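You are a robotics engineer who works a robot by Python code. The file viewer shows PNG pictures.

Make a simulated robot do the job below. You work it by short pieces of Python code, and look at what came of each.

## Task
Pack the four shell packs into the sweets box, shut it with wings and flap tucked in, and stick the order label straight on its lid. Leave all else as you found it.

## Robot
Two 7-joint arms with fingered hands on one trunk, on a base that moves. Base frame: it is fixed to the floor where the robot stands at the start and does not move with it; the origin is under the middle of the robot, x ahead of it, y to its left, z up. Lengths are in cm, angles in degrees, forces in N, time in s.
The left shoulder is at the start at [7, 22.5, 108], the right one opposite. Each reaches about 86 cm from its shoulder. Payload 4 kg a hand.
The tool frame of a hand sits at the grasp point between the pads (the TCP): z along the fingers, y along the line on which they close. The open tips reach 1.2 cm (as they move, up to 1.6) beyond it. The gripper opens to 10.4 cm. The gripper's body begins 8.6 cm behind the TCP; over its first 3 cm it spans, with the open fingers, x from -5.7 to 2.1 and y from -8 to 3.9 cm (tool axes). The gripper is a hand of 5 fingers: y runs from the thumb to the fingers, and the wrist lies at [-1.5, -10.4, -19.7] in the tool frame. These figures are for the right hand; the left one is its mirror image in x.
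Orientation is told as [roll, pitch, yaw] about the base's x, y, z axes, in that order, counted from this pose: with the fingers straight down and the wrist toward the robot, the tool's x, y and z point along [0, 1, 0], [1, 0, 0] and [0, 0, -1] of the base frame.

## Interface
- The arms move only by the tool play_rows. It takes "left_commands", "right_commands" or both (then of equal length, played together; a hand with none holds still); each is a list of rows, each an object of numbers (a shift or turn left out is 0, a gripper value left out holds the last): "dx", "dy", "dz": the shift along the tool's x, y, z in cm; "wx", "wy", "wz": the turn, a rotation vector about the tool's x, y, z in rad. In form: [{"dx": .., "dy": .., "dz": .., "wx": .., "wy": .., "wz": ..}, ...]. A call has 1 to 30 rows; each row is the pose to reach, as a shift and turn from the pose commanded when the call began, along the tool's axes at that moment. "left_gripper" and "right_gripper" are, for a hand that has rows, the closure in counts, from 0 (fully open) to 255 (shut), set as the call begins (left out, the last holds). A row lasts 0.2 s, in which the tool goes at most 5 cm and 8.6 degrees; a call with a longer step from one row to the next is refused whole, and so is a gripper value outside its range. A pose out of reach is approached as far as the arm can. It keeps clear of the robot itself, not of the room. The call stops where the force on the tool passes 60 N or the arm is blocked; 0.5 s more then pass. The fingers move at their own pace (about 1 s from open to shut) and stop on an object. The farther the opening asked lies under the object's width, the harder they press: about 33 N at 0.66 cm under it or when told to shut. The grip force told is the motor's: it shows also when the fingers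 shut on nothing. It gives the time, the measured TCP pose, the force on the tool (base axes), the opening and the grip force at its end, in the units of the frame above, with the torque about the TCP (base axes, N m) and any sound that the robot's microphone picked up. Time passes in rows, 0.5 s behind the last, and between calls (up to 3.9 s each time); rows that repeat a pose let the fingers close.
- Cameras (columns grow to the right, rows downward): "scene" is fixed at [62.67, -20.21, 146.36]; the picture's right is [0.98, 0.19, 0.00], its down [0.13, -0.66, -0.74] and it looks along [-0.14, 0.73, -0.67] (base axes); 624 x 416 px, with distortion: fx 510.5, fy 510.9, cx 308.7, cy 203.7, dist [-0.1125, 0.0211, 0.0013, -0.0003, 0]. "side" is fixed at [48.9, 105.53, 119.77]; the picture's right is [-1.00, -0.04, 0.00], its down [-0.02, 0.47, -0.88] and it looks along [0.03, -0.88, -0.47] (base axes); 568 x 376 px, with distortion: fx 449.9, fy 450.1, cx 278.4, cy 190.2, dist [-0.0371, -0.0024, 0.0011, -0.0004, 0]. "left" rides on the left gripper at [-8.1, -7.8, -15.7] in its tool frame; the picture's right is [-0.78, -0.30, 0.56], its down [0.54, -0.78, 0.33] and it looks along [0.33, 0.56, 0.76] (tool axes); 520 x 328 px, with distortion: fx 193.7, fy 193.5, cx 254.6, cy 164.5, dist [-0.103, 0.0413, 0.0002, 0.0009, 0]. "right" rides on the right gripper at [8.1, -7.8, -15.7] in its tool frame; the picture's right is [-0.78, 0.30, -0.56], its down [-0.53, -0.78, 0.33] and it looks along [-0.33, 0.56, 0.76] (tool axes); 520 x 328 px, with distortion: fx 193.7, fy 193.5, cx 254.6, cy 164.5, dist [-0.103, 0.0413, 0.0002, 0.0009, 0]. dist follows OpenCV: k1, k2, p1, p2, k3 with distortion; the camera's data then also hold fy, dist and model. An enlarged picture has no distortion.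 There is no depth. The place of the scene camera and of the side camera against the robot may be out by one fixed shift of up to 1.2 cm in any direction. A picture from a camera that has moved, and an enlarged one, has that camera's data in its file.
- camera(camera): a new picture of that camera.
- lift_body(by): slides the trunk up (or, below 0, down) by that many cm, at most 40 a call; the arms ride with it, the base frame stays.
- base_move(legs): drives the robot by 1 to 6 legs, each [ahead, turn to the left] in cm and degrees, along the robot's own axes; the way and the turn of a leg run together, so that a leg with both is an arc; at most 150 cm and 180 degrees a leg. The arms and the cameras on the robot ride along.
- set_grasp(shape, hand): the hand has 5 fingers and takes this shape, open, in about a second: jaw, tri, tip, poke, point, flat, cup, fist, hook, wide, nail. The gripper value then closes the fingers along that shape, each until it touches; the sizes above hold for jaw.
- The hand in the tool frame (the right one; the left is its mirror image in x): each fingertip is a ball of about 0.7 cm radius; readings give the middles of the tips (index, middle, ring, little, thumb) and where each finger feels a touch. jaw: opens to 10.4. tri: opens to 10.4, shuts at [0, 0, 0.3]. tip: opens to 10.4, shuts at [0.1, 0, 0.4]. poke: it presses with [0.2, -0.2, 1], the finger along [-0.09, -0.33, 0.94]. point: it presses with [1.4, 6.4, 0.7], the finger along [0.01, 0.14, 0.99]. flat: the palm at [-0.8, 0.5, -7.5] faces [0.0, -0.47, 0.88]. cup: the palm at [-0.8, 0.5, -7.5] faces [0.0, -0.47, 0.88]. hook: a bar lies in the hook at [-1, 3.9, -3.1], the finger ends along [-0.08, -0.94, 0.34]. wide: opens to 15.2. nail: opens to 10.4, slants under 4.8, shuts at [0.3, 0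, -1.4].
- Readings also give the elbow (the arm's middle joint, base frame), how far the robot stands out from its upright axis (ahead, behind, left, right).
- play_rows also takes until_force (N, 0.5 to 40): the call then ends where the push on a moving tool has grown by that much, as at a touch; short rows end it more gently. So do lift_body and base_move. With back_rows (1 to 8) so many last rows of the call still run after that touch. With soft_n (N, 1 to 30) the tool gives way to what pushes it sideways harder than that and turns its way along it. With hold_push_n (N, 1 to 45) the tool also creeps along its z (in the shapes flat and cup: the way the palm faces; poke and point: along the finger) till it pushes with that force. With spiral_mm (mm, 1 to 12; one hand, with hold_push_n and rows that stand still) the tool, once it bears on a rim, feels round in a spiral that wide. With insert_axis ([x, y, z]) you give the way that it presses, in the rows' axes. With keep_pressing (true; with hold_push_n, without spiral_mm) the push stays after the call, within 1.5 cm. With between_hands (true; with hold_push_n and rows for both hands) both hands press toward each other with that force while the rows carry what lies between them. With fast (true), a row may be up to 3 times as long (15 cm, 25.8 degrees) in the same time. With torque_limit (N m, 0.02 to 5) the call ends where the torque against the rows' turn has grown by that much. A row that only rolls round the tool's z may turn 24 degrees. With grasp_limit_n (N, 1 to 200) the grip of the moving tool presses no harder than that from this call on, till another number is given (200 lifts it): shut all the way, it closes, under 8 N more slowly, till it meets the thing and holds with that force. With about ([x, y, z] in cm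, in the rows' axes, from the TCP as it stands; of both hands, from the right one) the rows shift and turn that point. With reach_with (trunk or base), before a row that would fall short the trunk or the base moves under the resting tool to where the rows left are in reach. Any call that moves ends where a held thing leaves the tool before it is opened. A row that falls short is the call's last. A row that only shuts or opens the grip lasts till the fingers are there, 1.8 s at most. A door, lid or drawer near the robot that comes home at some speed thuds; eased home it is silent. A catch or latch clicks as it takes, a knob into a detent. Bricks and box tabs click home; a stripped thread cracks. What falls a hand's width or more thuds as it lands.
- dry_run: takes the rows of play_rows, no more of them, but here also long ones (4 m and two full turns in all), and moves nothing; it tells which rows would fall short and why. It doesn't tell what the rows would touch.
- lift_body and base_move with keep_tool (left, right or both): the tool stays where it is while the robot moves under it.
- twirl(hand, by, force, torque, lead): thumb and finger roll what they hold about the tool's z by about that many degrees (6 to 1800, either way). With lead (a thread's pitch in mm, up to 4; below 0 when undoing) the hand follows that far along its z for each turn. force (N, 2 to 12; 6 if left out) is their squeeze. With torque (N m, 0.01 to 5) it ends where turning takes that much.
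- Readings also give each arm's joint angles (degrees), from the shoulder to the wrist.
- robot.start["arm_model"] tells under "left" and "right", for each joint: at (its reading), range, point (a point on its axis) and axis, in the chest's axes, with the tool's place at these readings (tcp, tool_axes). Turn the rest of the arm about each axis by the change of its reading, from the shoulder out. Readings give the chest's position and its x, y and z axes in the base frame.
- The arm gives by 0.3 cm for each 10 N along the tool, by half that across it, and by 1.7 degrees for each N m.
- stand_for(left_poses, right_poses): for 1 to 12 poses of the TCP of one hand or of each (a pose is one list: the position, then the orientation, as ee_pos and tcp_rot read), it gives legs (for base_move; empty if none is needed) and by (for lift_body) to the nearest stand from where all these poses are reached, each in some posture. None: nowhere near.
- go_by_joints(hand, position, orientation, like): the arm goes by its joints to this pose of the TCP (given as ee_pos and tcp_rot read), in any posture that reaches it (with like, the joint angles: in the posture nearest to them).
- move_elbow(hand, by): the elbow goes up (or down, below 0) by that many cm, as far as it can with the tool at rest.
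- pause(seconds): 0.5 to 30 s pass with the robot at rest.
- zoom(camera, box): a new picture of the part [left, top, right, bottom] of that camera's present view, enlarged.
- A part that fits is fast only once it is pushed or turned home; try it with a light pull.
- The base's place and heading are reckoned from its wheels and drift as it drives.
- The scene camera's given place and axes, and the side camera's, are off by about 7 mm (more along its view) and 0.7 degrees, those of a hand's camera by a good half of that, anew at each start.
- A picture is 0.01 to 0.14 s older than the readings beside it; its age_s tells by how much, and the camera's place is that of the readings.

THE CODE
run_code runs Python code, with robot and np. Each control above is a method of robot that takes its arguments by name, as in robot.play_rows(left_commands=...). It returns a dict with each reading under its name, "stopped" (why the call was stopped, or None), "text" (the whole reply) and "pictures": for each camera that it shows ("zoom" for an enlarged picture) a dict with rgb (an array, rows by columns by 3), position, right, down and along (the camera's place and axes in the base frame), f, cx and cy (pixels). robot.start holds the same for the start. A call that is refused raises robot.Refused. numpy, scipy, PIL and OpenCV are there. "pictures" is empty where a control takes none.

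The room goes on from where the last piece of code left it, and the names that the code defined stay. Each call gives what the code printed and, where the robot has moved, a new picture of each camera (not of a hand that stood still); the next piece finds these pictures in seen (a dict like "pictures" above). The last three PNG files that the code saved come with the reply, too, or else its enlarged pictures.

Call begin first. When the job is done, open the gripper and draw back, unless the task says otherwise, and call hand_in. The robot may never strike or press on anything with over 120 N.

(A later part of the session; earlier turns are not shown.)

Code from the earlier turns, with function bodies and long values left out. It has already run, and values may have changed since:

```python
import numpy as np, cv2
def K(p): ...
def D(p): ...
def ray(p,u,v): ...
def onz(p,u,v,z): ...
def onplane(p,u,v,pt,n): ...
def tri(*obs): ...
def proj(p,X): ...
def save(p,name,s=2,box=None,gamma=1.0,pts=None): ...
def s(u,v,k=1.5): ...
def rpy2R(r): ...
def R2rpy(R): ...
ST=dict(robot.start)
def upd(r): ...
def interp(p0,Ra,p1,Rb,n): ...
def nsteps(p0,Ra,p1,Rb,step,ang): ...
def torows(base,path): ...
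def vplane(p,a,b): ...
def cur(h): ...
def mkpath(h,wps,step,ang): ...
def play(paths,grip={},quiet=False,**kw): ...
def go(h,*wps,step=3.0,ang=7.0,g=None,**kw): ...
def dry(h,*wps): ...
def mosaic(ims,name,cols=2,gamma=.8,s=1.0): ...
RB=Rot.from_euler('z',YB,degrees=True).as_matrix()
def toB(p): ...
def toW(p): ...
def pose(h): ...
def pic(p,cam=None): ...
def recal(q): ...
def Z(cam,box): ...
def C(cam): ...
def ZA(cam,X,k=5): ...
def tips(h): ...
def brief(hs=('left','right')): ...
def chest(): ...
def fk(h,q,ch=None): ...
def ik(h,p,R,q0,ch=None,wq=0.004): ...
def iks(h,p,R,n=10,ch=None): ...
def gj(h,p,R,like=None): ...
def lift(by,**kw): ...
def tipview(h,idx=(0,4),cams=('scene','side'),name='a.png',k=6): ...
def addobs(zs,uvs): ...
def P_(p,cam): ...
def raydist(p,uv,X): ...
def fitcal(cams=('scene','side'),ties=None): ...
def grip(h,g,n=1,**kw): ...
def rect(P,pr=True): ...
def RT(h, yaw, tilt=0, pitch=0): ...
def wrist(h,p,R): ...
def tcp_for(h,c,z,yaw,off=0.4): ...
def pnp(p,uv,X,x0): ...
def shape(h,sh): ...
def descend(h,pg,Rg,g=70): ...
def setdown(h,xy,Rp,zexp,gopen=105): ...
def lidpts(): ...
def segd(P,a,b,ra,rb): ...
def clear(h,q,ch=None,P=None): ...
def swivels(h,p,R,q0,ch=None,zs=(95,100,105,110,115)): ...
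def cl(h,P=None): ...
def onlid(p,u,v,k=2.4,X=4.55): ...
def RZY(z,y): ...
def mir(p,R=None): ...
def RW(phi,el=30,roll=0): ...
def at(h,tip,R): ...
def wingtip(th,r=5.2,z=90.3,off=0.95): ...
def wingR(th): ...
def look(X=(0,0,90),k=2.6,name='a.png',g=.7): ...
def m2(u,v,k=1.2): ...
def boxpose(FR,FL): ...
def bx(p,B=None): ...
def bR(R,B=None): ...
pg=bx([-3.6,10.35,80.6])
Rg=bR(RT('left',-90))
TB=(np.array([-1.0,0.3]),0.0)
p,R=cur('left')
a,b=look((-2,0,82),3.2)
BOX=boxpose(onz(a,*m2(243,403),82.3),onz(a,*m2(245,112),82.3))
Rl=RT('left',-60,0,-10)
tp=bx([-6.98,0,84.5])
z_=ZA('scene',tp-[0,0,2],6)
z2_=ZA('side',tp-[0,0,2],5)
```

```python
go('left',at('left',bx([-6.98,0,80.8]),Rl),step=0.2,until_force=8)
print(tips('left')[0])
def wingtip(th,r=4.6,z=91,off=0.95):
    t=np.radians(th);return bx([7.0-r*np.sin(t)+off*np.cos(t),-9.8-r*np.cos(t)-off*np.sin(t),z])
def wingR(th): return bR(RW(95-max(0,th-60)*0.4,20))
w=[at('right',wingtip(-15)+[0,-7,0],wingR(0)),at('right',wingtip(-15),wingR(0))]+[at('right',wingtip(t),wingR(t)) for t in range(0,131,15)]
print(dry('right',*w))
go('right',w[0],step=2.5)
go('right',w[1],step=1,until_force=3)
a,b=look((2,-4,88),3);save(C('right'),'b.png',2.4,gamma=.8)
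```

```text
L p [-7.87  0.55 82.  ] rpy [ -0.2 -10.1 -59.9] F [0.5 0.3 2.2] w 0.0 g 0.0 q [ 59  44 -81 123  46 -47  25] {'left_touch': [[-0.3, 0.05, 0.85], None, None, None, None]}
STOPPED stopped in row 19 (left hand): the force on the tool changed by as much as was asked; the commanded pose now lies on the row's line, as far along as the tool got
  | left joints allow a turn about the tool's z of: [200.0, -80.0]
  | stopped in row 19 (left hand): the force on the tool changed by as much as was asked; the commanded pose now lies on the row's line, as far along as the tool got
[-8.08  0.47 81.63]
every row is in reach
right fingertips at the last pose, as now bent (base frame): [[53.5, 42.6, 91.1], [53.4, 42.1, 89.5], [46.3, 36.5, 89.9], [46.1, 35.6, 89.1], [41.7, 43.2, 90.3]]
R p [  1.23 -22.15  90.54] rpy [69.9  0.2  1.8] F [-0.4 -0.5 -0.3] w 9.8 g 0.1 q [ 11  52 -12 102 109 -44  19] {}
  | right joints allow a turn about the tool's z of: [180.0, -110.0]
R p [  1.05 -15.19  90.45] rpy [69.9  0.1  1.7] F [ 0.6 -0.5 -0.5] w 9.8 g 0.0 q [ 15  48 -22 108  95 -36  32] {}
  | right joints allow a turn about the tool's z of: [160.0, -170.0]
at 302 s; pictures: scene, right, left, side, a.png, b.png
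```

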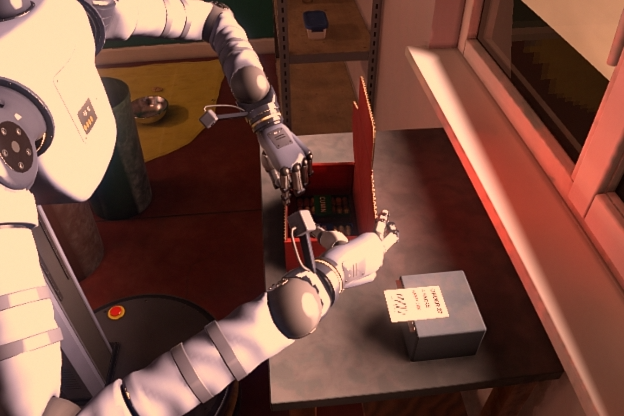

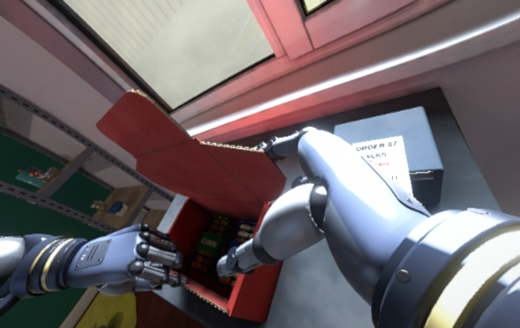

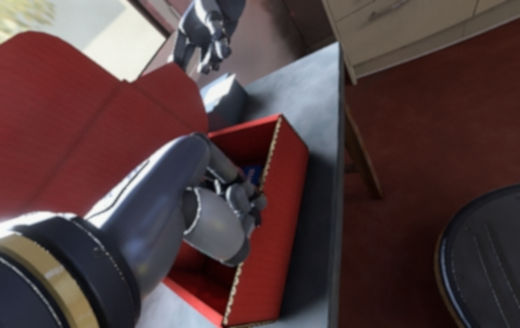

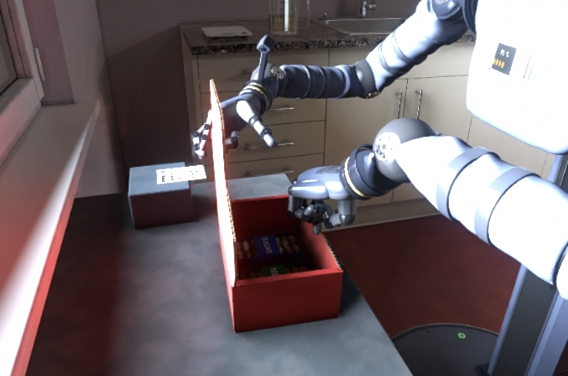

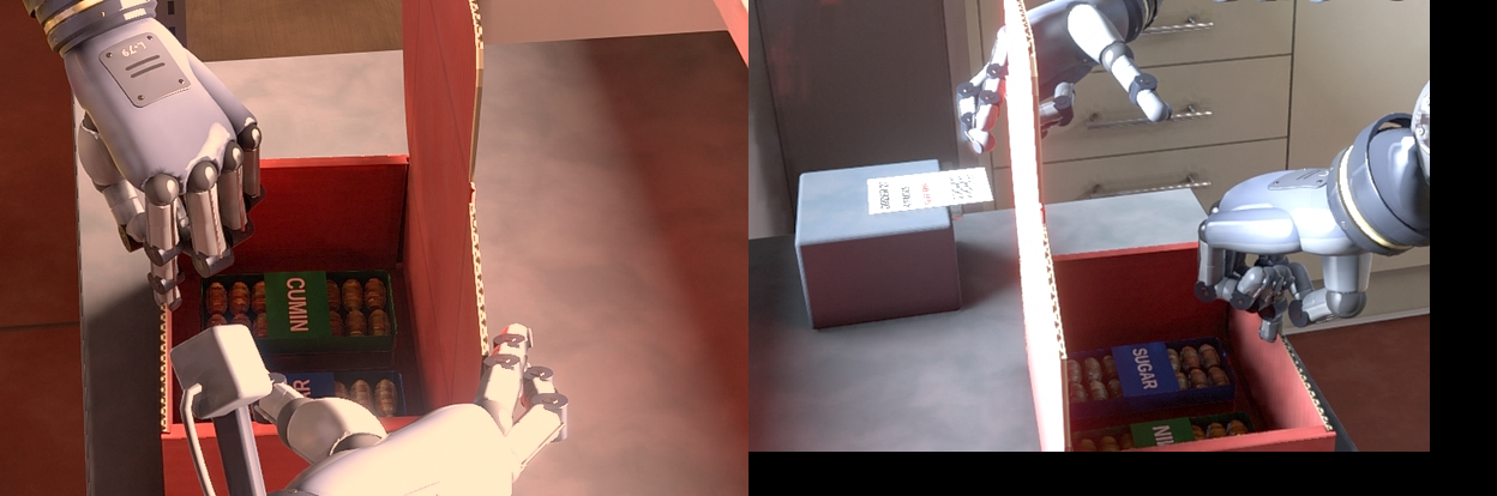

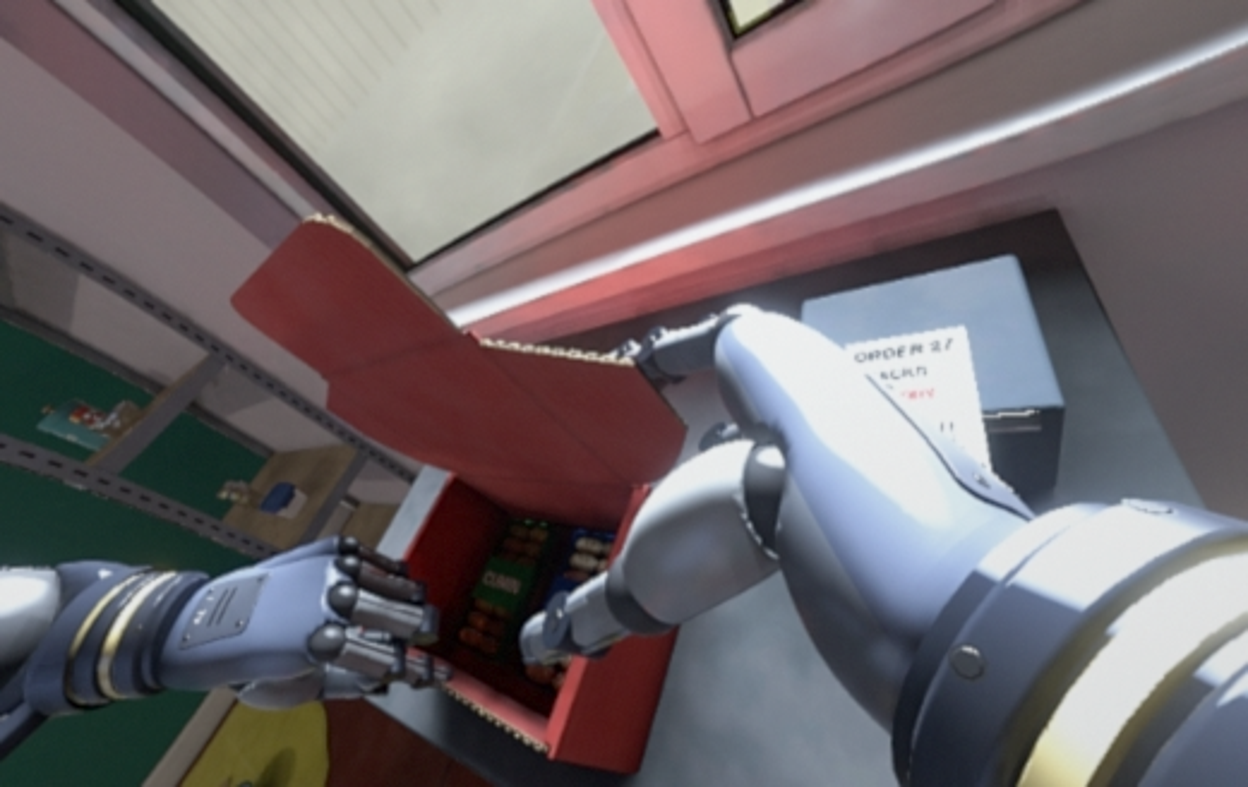

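```python
p,R=pose('left');go('left',(p-[0,0,0.3],R),step=0.1)
def F(h): return (RB.T@np.array(ST[h+'_wrist_force'])).round(1)
for t0,t1 in((-10,15),(20,50)):
    go('right',*[at('right',wingtip(t),wingR(t)) for t in range(t0,t1+1,5)],step=0.6,until_force=5)
    upd(robot.pause(seconds=1.0));print(F('right'),F('left'))
a,b=look((2,-4,88),3);mosaic([C('right'),C('left')],'b.png',s=1.4)
```

```text
L p [-7.98  0.51 82.03] rpy [  0.  -10.3 -59.9] F [ 1.5 -1.3  6.4] w 0.0 g 0.1 q [ 58  44 -81 123  46 -46  25] {'left_touch': [[-0.29, 0.0, 0.84], None, None, None, None]}
  | left joints allow a turn about the tool's z of: [200.0, -80.0]
R p [ -1.43 -15.6   90.37] rpy [69.9  0.1  1.7] F [ 1.2 -0.5  0.4] w 9.56 g 0.1 q [ 10  51 -19 113  96 -34  33] {'right_touch': [[0.96, 4.49, -2.18], None, None, None, None]}
  | right joints allow a turn about the tool's z of: [180.0, -180.0]
[ 0.6 -0.4 -0.5] [-0.5 -0.9  2.6]
R p [ -3.55 -14.42  90.31] rpy [69.9  0.1  1.7] F [ 0.1 -0.2 -0.2] w 9.52 g 0.0 q [  7  53 -20 117  93 -31  36] {'right_touch': [[0.84, 5.18, 0.4], None, None, None, None]}
  | right joints allow a turn about the tool's z of: [150.0, -190.0]
[ 0.9 -0.7  0.2] [-0.6  0.2  0.9]
at 309 s; pictures: scene, right, left, side, a.png, b.png
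```

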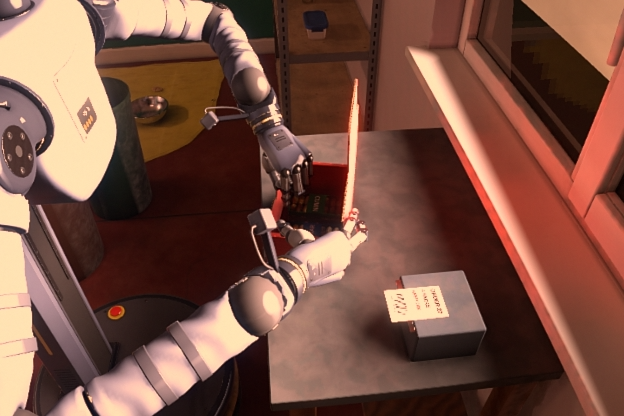

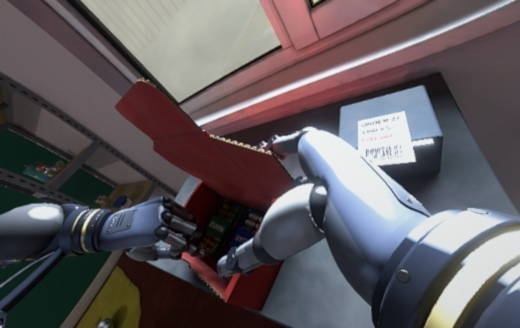

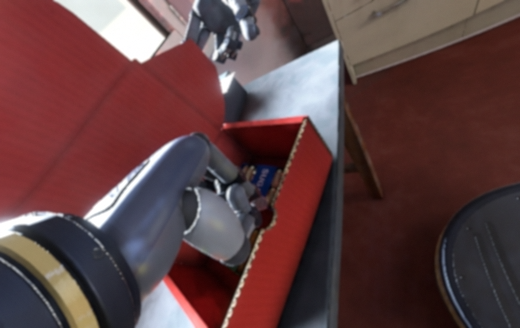

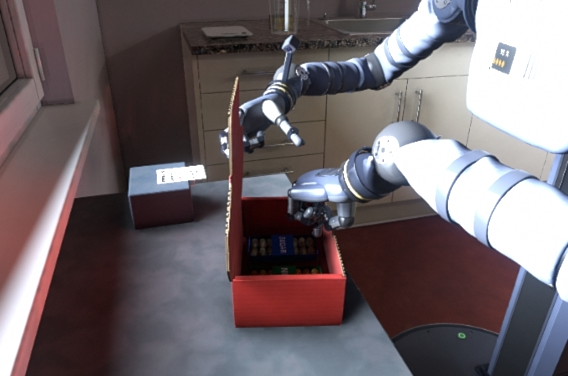

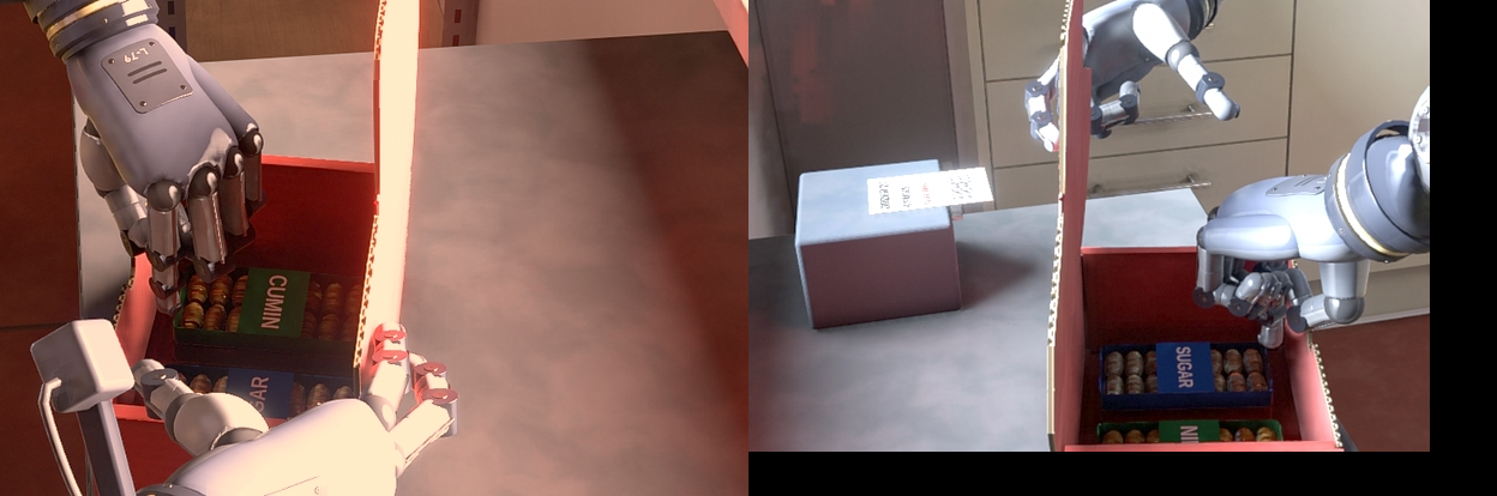

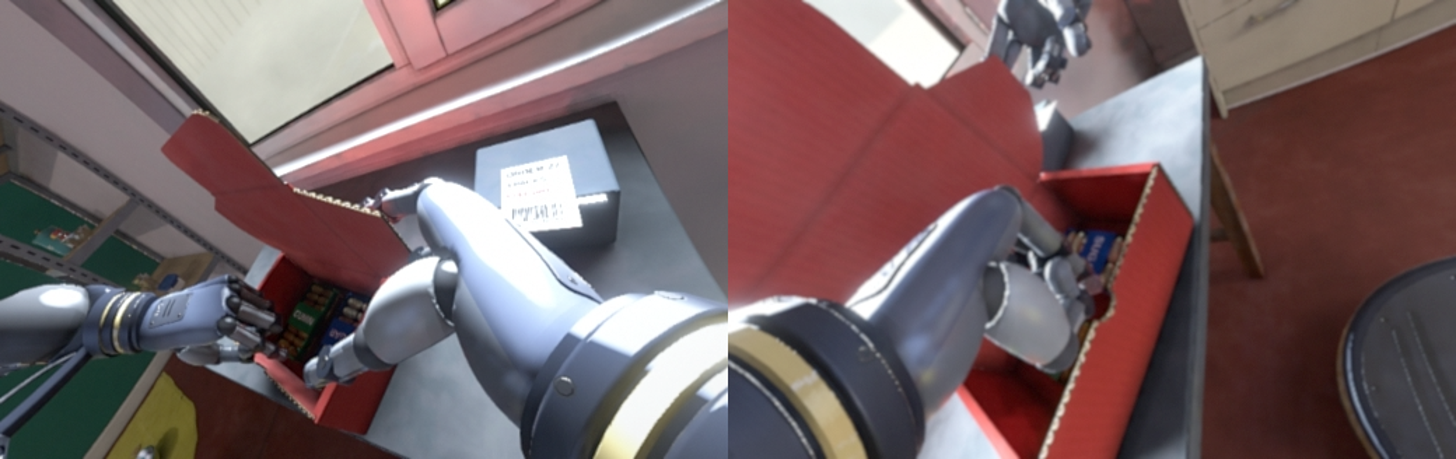

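```python
p,R=pose('left');go('left',(p+[0,0,7],R),step=1.2,quiet=True)
p,R=pose('right');go('right',(p+[1,-2,0],R),(p+[1.5,-8,0],R),step=1,quiet=True)
go('right',([-6,-34,95],R),quiet=True)
go('left',([-9,12,93],RT('left',-40)),quiet=True)
shape('left','jaw')
a,b=look((-3,0,82),3.2)
iks('left',[-8.3,1,80],RT('left',0,-10),8);print();iks('left',[-9,1,80],RT('left',-13,-10),8)
```

```text
left [ 60  31 -88 126  23 -87  97] margin 18 elbow [-18.  37.  98.]
   left [  82   28 -110  126 -150   78  -65] margin 14 elbow [-14.  35. 108.]

   left [  82   33 -110  127   29  -68  103] margin 17 elbow [-15.  38. 108.]
   left [ 37  31 -64 127  21 -85  65] margin 17 elbow [-25.  37.  90.]
   left [  72   35 -100  127 -152   72  -86] margin 12 elbow [-17.  39. 104.]
at 319 s; pictures: scene, right, left, side, a.png
```

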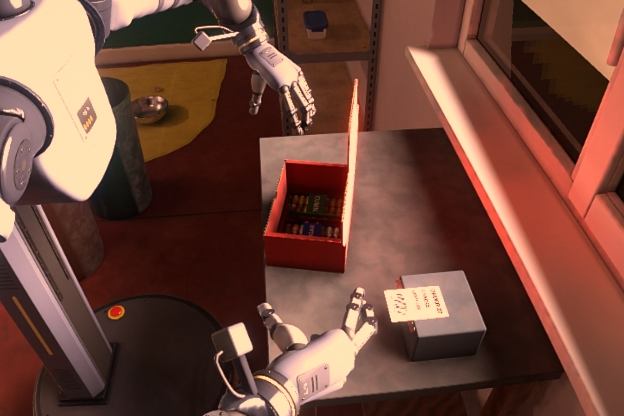

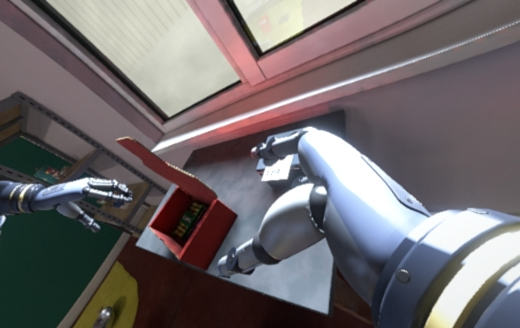

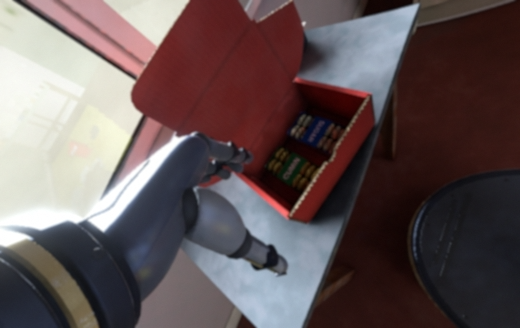

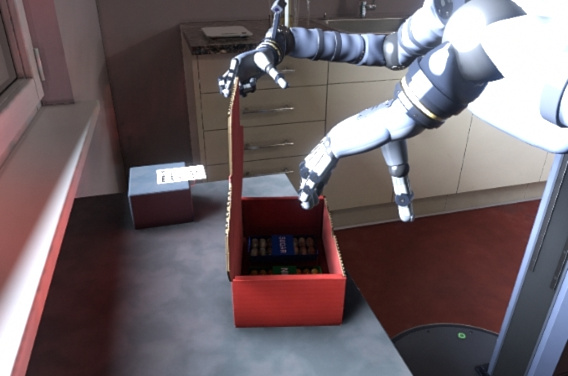

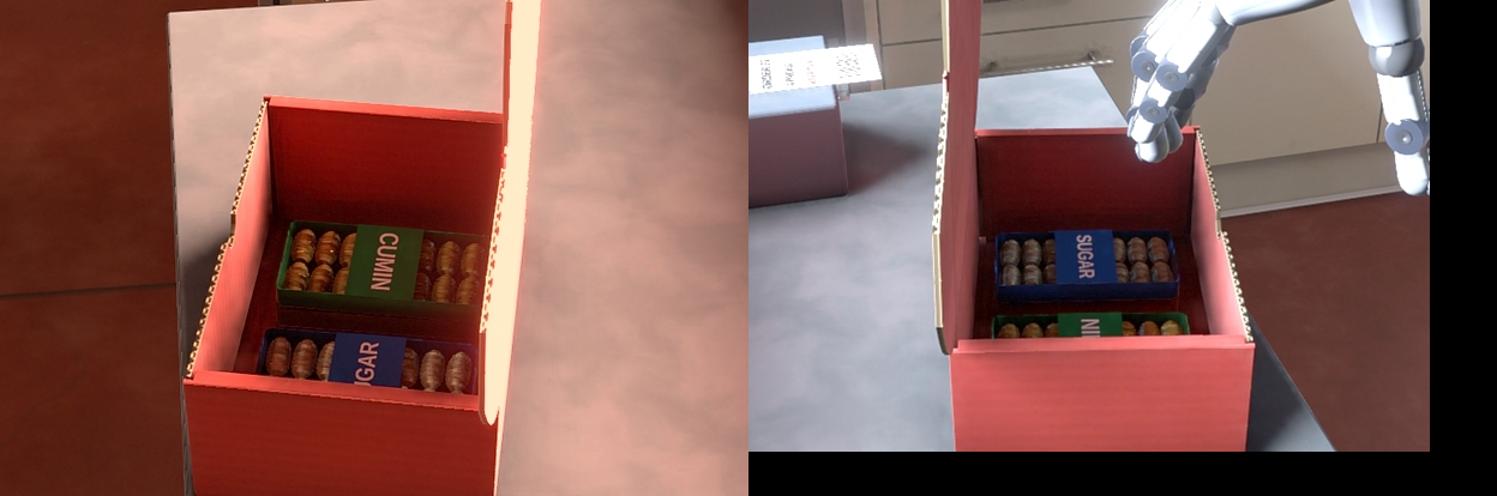

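```python
FR=tri((a,*m2(183,381)),(b,*m2(1201,126)));FL=tri((a,*m2(264,96)),(b,*m2(1256,345)));print(FR,FL)
BOX=boxpose(FR[0],FL[0])
GP=[-6.85,0.3,80.2]
pg=bx(GP);Rg=bR(RT('left',0,-8))
go('left',([-9,6,90],bR(RT('left',-10,-8))),(pg+[0,0,6],Rg),g=150)
grip('left',150,n=2,quiet=True)
go('left',(pg,Rg),step=0.7,until_force=3)
save(Z('left',[190,120,370,290]),'a.png',2,gamma=.7)
```

```text
(array([-12.63,  -8.65,  82.44]), [0.01, 0.01]) (array([-7.9 , 12.54, 82.29]), [0.03, 0.03])
box centre [-3.29  0.39] yaw -12.6 width 21.71
L p [-9.73  2.04 86.01] rpy [ -7.8  -0.3 -12.6] F [-0.7  0.4 -0.4] w 3.99 g 0.0 q [ 63  36 -80 134  34 -87  82] {}
  | left joints allow a turn about the tool's z of: [250.0, -80.0]
L p [-9.87  2.02 80.14] rpy [ -7.8  -0.2 -12.7] F [-0.  -0.1  0.7] w 4.3 g 0.0 q [ 57  36 -85 130  25 -81  83] {}
  | left joints allow a turn about the tool's z of: [60.0, -90.0]
at 326 s; pictures: scene, left, side, a.png
```

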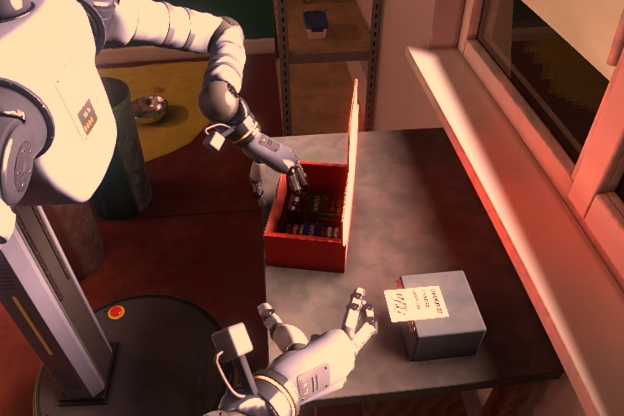

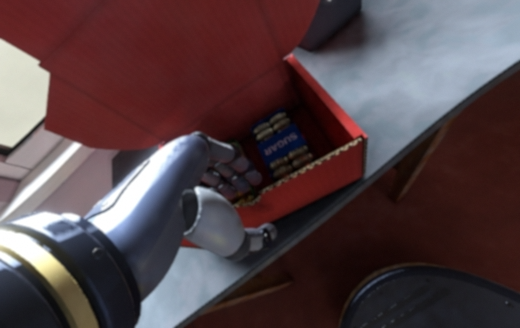

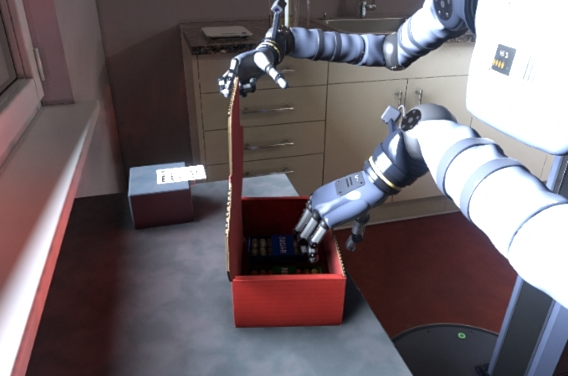

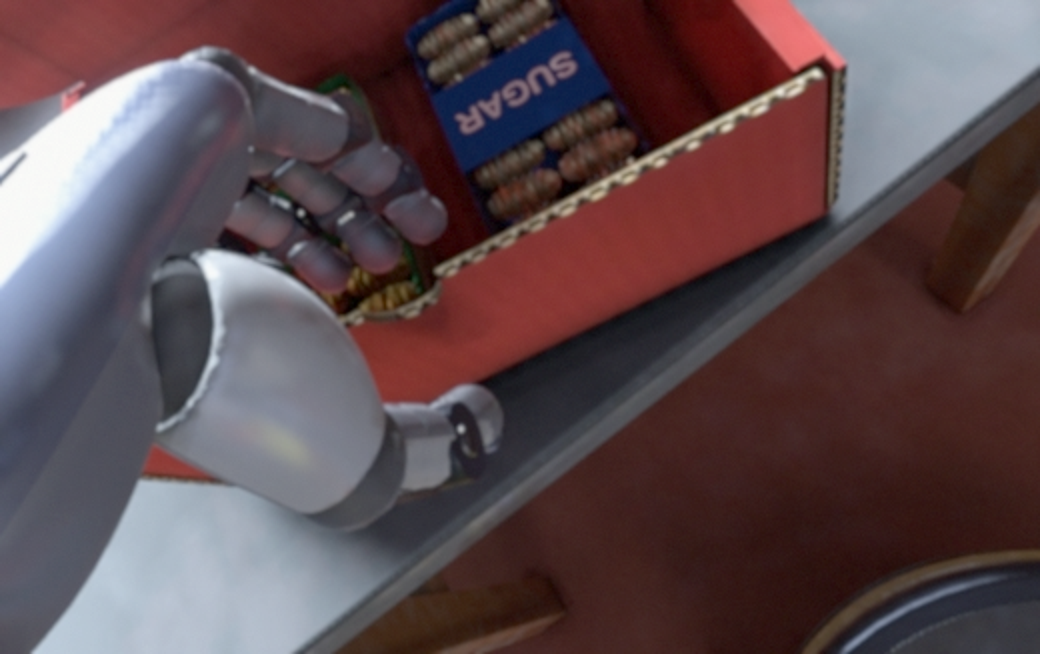

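```python
GP=[-6.85,0.3,79.6]
go('left',(bx(GP),Rg),step=0.3,until_force=3,quiet=True)
grip('left',255,n=8,grasp_limit_n=25)
print(ST['left_fingertips'])
TB=(np.array([-1.0,0.3]),2.0)
go('left',(bx(GP,TB),bR(RT('left',0,-8),TB)),step=0.4,ang=1.0,until_force=8)
a,b=look((-2,0,82),3.2)
```

```text
L p [-9.8   2.11 79.45] rpy [ -7.8  -0.3 -12.8] F [-0.2 -0.6 -0.9] w 0.01 g 24.8 q [ 56  36 -86 129  24 -80  83] {'left_touch': [[-0.57, -0.08, 0.4], [0.78, -0.06, 0.42], [2.74, -0.14, -0.15], [4.13, -0.26, -1.21], [-0.1, -0.48, 0.32]]}
  | left joints allow a turn about the tool's z of: [60.0, -90.0]
[[-0.64, 0.31, 0.4], [0.81, 0.3, 0.35], [2.7, 0.36, -0.07], [4.16, 0.2, -1.23], [-0.06, -0.92, 0.31]]
L p [-7.76  0.42 79.38] rpy [-7.8 -0.3  1.8] F [-0.7  0.3 -0.1] w 0.01 g 25.4 q [ 55  28 -84 124  21 -92  94] {'left_touch': [[-0.56, -0.13, 0.35], [0.89, -0.13, 0.38], [2.62, -0.14, -0.15], [4.22, -0.2, -1.23], [0.01, -0.41, 0.3]]}
  | left joints allow a turn about the tool's z of: [80.0, -80.0]
at 336 s; pictures: scene, left, side, a.png
```

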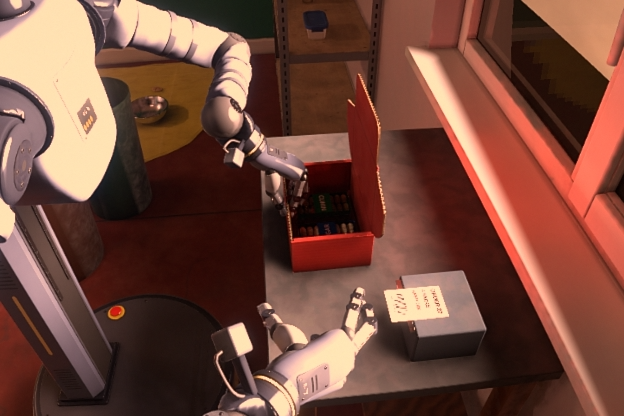

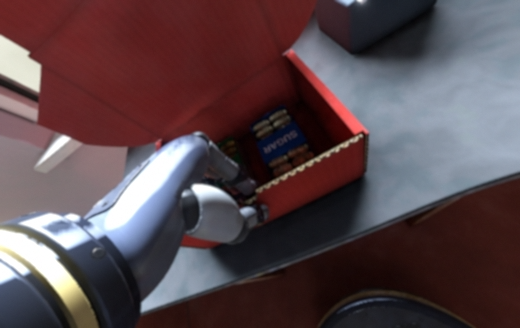

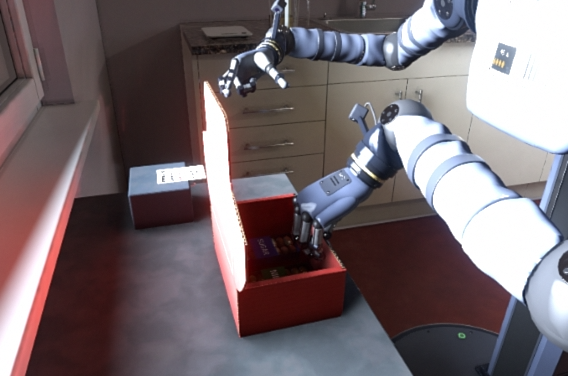

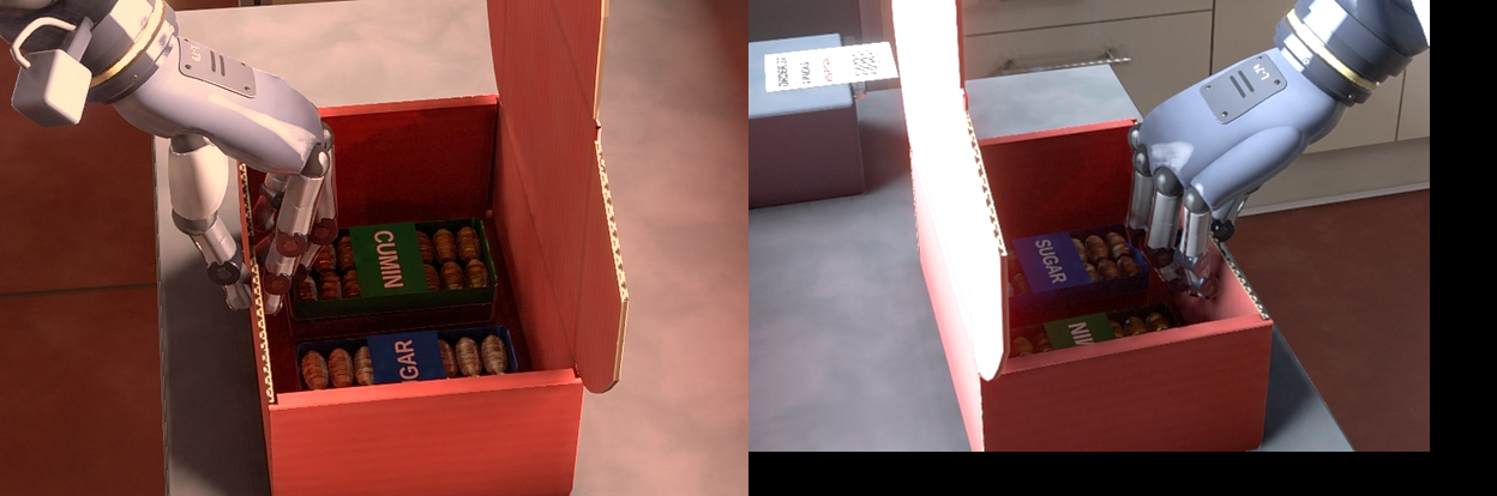

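```python
BOX=boxpose(tri((a,*m2(268,410)),(b,*m2(1136,119)))[0],tri((a,*m2(268,410)),(b,*m2(1136,119)))[0]*0+onz(b,*m2(1274,323),82.3))
p,R=cur('left');go('left',(p-[0,0,0.5],R),step=0.1)
def wingR(th): return bR(RW(92-max(0,th-60)*0.35,20))
grip('right',30,quiet=True)
go('right',at('right',wingtip(-15)+[0,-7,0],wingR(0)),step=2.5,quiet=True)
go('right',at('right',wingtip(-15),wingR(0)),step=1,until_force=3)
for t0,t1 in((-10,10),(15,30)):
    go('right',*[at('right',wingtip(t),wingR(t)) for t in range(t0,t1+1,5)],step=0.6,until_force=7)
    upd(robot.pause(seconds=1.0));print(F('right'),F('left'),ST['left_torque'])
a,b=look((2,-4,88),3);mosaic([C('right'),C('left')],'b.png',s=1.4)
```

```text
box centre [-1.05  0.32] yaw 1.7 width 21.88
L p [-7.81  0.39 79.34] rpy [-7.9 -0.6  1.9] F [-1.2  0.1  9. ] w 0.01 g 25.2 q [ 55  28 -84 124  20 -92  94] {'left_touch': [[-0.57, -0.06, 0.45], [1.33, -0.08, 0.36], [2.78, -0.05, -0.1], None, [-0.03, -0.39, 0.33]]}
  | left joints allow a turn about the tool's z of: [80.0, -80.0]
R p [  2.99 -14.43  90.52] rpy [70.   0.1  3.6] F [-0.4 -0.3 -0.2] w 9.11 g 0.0 q [ 22  47 -26 103  98 -38  29] {}
  | right joints allow a turn about the tool's z of: [180.0, -130.0]
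R p [  1.16 -15.01  90.41] rpy [70.   0.2  3.6] F [ 0.8  0.6 -0.3] w 9.08 g 0.1 q [ 18  49 -24 107  99 -36  29] {'right_touch': [[0.81, 4.66, 0.52], [-0.89, 4.74, 0.51], None, None, None]}
  | right joints allow a turn about the tool's z of: [180.0, -170.0]
[0.8 0.6 0.1] [-0.6  1.5  8.8] [-0.02, -0.03, -0.04]
R p [ -0.32 -14.87  90.37] rpy [70.   0.   3.5] F [ 2.7 -0.8  0.2] w 9.14 g 0.1 q [ 15  51 -24 110  99 -34  30] {'right_touch': [[0.79, 4.79, 0.61], [-0.89, 4.78, 0.55], None, None, None]}
  | right joints allow a turn about the tool's z of: [160.0, -170.0]
[ 1.7 -0.6 -0.1] [-1.   1.2  9.2] [0.0, -0.01, -0.11]
at 351 s; pictures: scene, right, side, a.png, b.png
```

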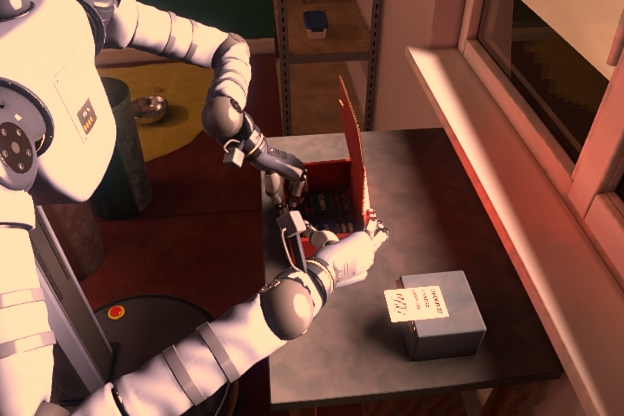

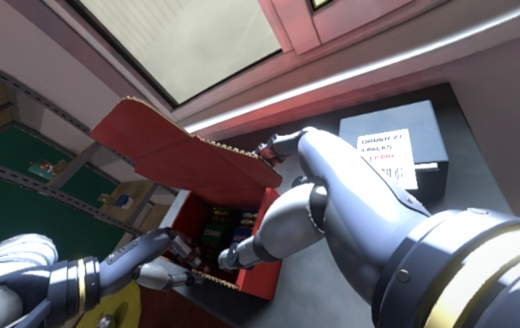

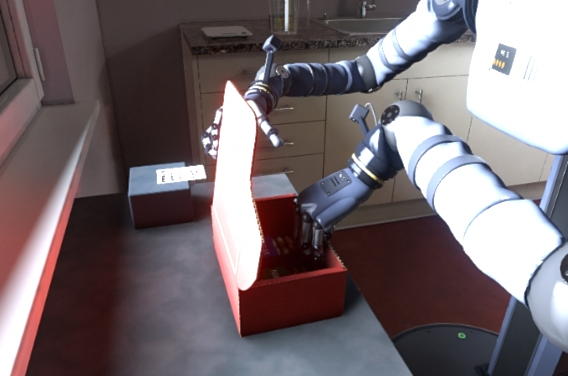

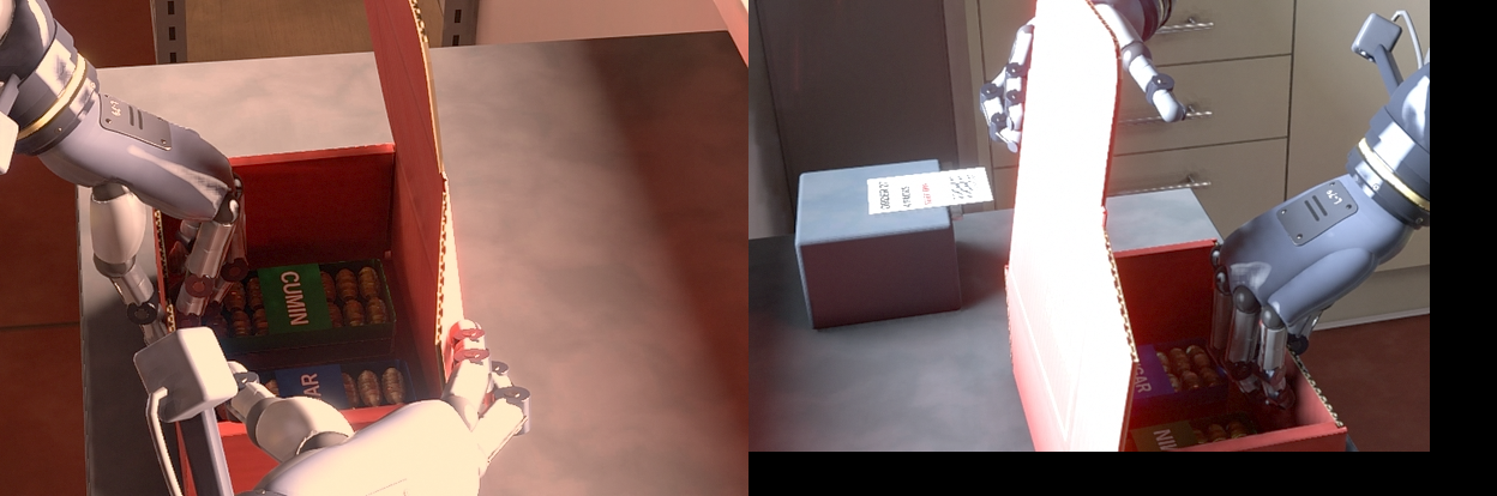

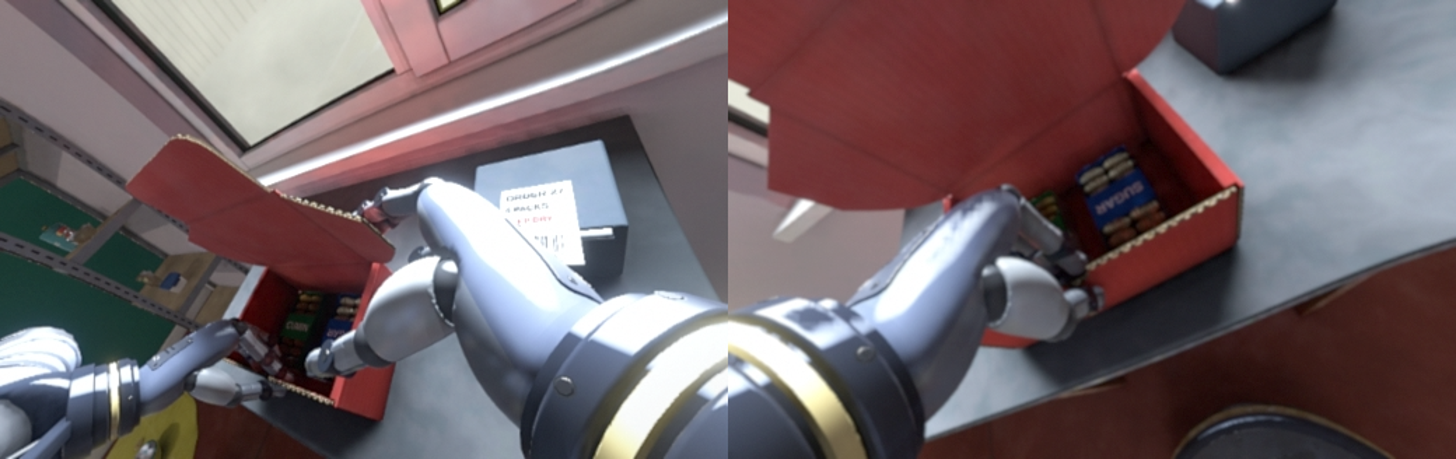

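```python
HX,HZ=7.0,82.35;LL=13.8;WY=9.8;FL_=7.4
def lidpt(u,y,n,al):
    # u along the lid from the hinge, n toward the lid's inner side; al = degrees shut from upright
    a=np.radians(al);return np.array([HX-u*np.sin(a)-n*np.cos(a),y,HZ+u*np.cos(a)-n*np.sin(a)])
def wpt(sg,u,r,th,al,off=0):
    t=np.radians(th);return lidpt(u,sg*(WY+r*np.cos(t)+off*np.sin(t)),r*np.sin(t)-off*np.cos(t),al)
def fpt(y,r,ph,al,off=0):
    t=np.radians(ph);return lidpt(LL+r*np.cos(t)+off*np.sin(t),y,r*np.sin(t)-off*np.cos(t),al)
WO=[(0.8,0),(1.2,2.1),(3.2,4.7),(6.7,6.95),(10.85,6.95),(13.4,0)]
FO=[(9.35,0),(9.35,6.1),(8.5,7.1),(7,7.4),(-7,7.4),(-8.5,7.1),(-9.35,6.1),(-9.35,0)]
def outline(al,thR,thL,ph):
    L=[[lidpt(0,-WY,0,al),lidpt(LL,-WY,0,al),lidpt(LL,WY,0,al),lidpt(0,WY,0,al)],[wpt(-1,u,r,thR,al) for u,r in WO],[wpt(1,u,r,thL,al) for u,r in WO],[fpt(y,r,ph,al) for y,r in FO],
       [[7.15,-10.83,82.3],[-7.15,-10.83,82.3],[-7.15,10.83,82.3],[7.15,10.83,82.3]]]
    return [np.array([bx(p) for p in l]) for l in L]
def over(p,ang,gamma=.75):
    im=(255*(np.array(p['rgb'])/255.)**gamma).astype(np.uint8).copy();im=cv2.resize(im,None,fx=2,fy=2,interpolation=cv2.INTER_CUBIC)
    for l in outline(*ang):
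        for i in range(len(l)-1):
            X=np.linspace(l[i],l[i+1],8)
            if ((X-p['position'])@p['along']).min()<1: continue
            for u,v in proj(p,X): 
                if abs(u)<5000 and abs(v)<5000: cv2.circle(im,(int(round(u*2+.5)),int(round(v*2+.5))),1,(0,255,255),-1)
    return im
def show(ang,cams=('scene','side','right','left'),X=(0,0,89),name='a.png'):
    ps=[ZA(c,X,{'scene':2.0,'side':1.3}[c]) if c in('scene','side') else C(c) for c in cams]
    mosaic([over(p,ang) for p in ps],name,gamma=1,s=0.7);return ps
ps=show((9,12,0,0))
```

```text
at 351 s; pictures: a.png
```

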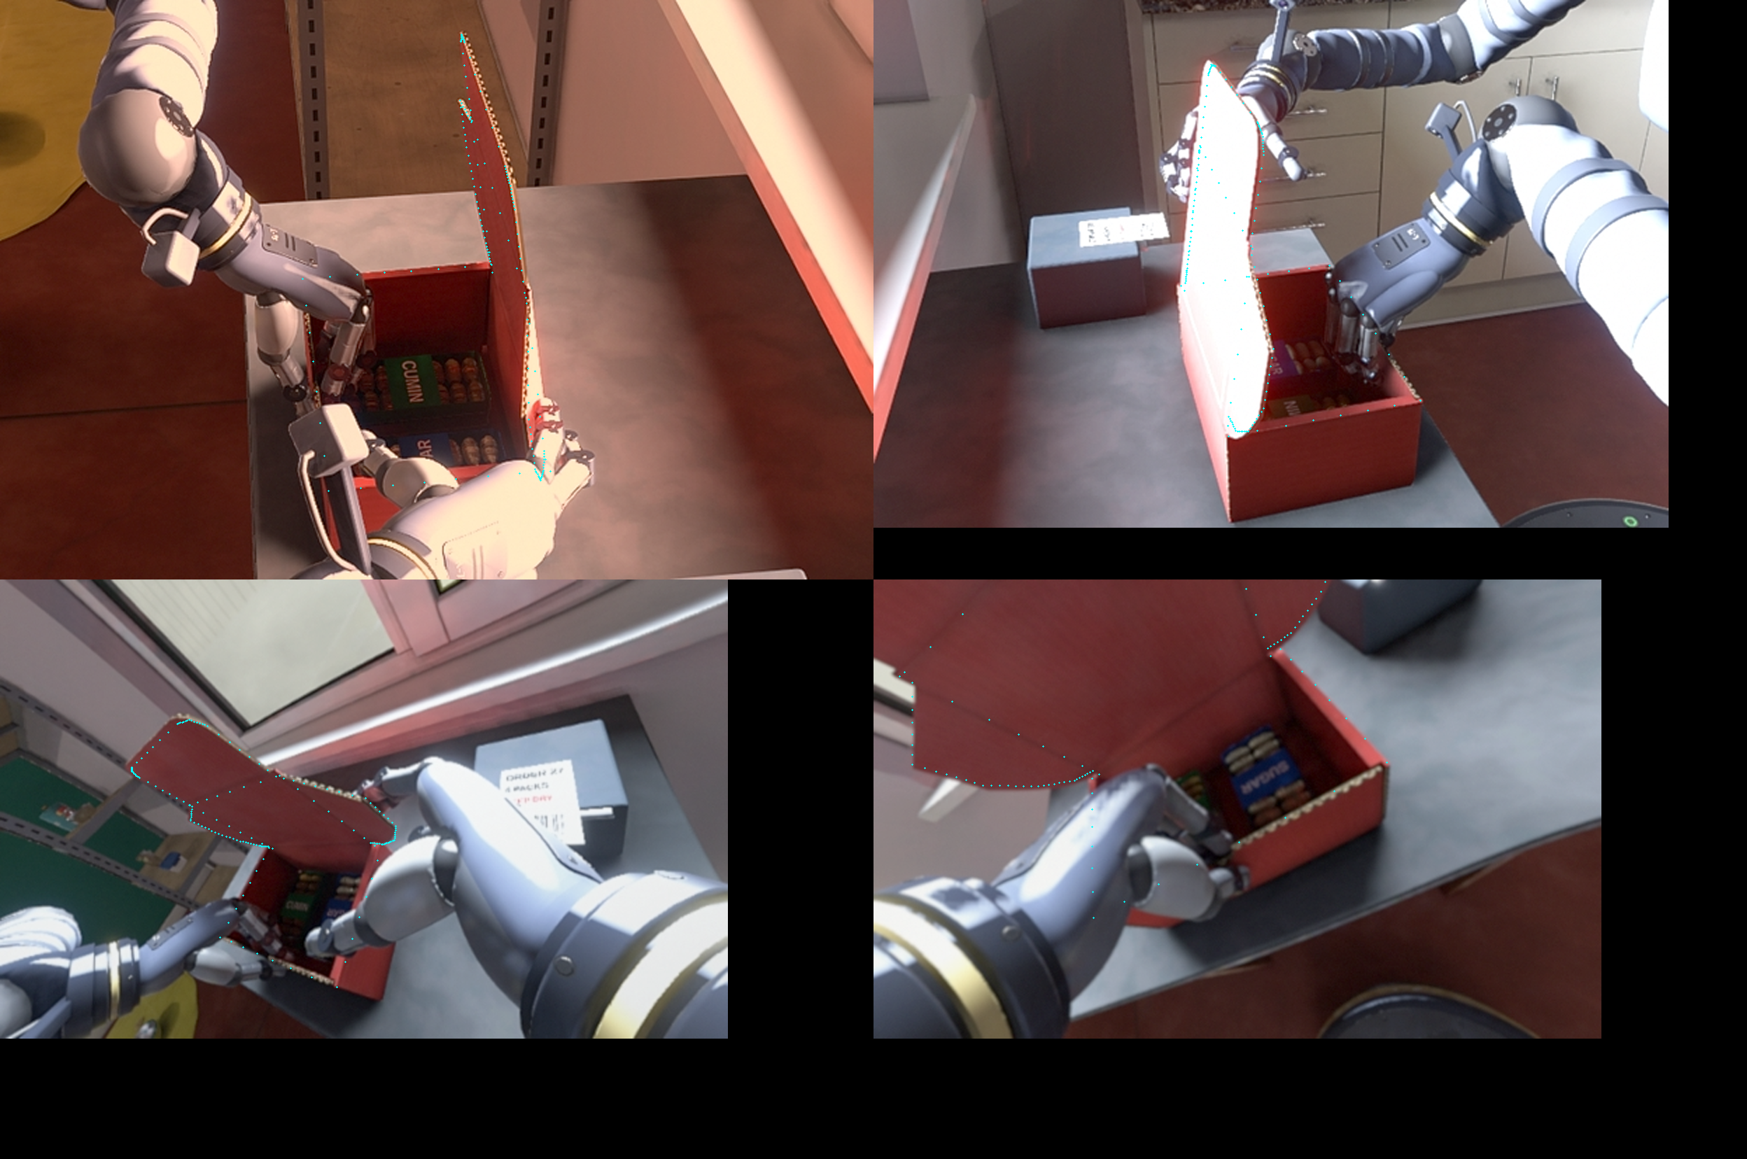

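```python
def wt(h,th,al,u=7.8,r=5.0,off=0.8):
    sg=-1 if h=='right' else 1
    Rr=RW(92-max(0,th-60)*0.35,20)
    if h=='left': Rr=np.diag([1,-1,1.])@Rr@np.diag([-1,1,1.])
    return at(h,bx(wpt(sg,u,r,th,al,off)),bR(Rr))
print(tips('right')[0],bx(wpt(-1,7.8,5,13,9,.8)))
for t0,t1 in((18,38),(43,63)):
    go('right',*[wt('right',t,9) for t in range(t0,t1+1,5)],step=0.6,until_force=7)
    upd(robot.pause(seconds=1.0));print(F('right'),F('left'),ST['left_torque'])
ps=show((9,63,0,0))
```

```text
[  4.63 -13.95  91.07] [  4.84 -14.36  90.  ]
R p [ -2.35 -14.83  89.05] rpy [70.  -0.1  3.5] F [ 3.  -1.3  0.7] w 9.07 g 0.0 q [ 10  52 -22 112  99 -32  28] {'right_touch': [[0.91, 4.77, 0.75], [-0.88, 4.81, 0.68], None, None, None]}
  | right joints allow a turn about the tool's z of: [160.0, -180.0]
[ 1.8 -2.3  0.3] [-1.   1.5  8.2] [0.01, 0.0, -0.1]
R p [ -4.2  -13.41  88.83] rpy [70.   0.   2.7] F [ 2.7 -1.5  0.1] w 9.1 g 0.0 q [  7  53 -24 117  94 -28  33] {'right_touch': [[0.92, 5.09, 0.75], None, None, None, None]}
  | right joints allow a turn about the tool's z of: [180.0, 0.0]
[ 3.  -1.1  0.9] [-1.  -0.2  7.9] [0.01, 0.0, -0.15]
at 356 s; pictures: scene, right, side, a.png
```

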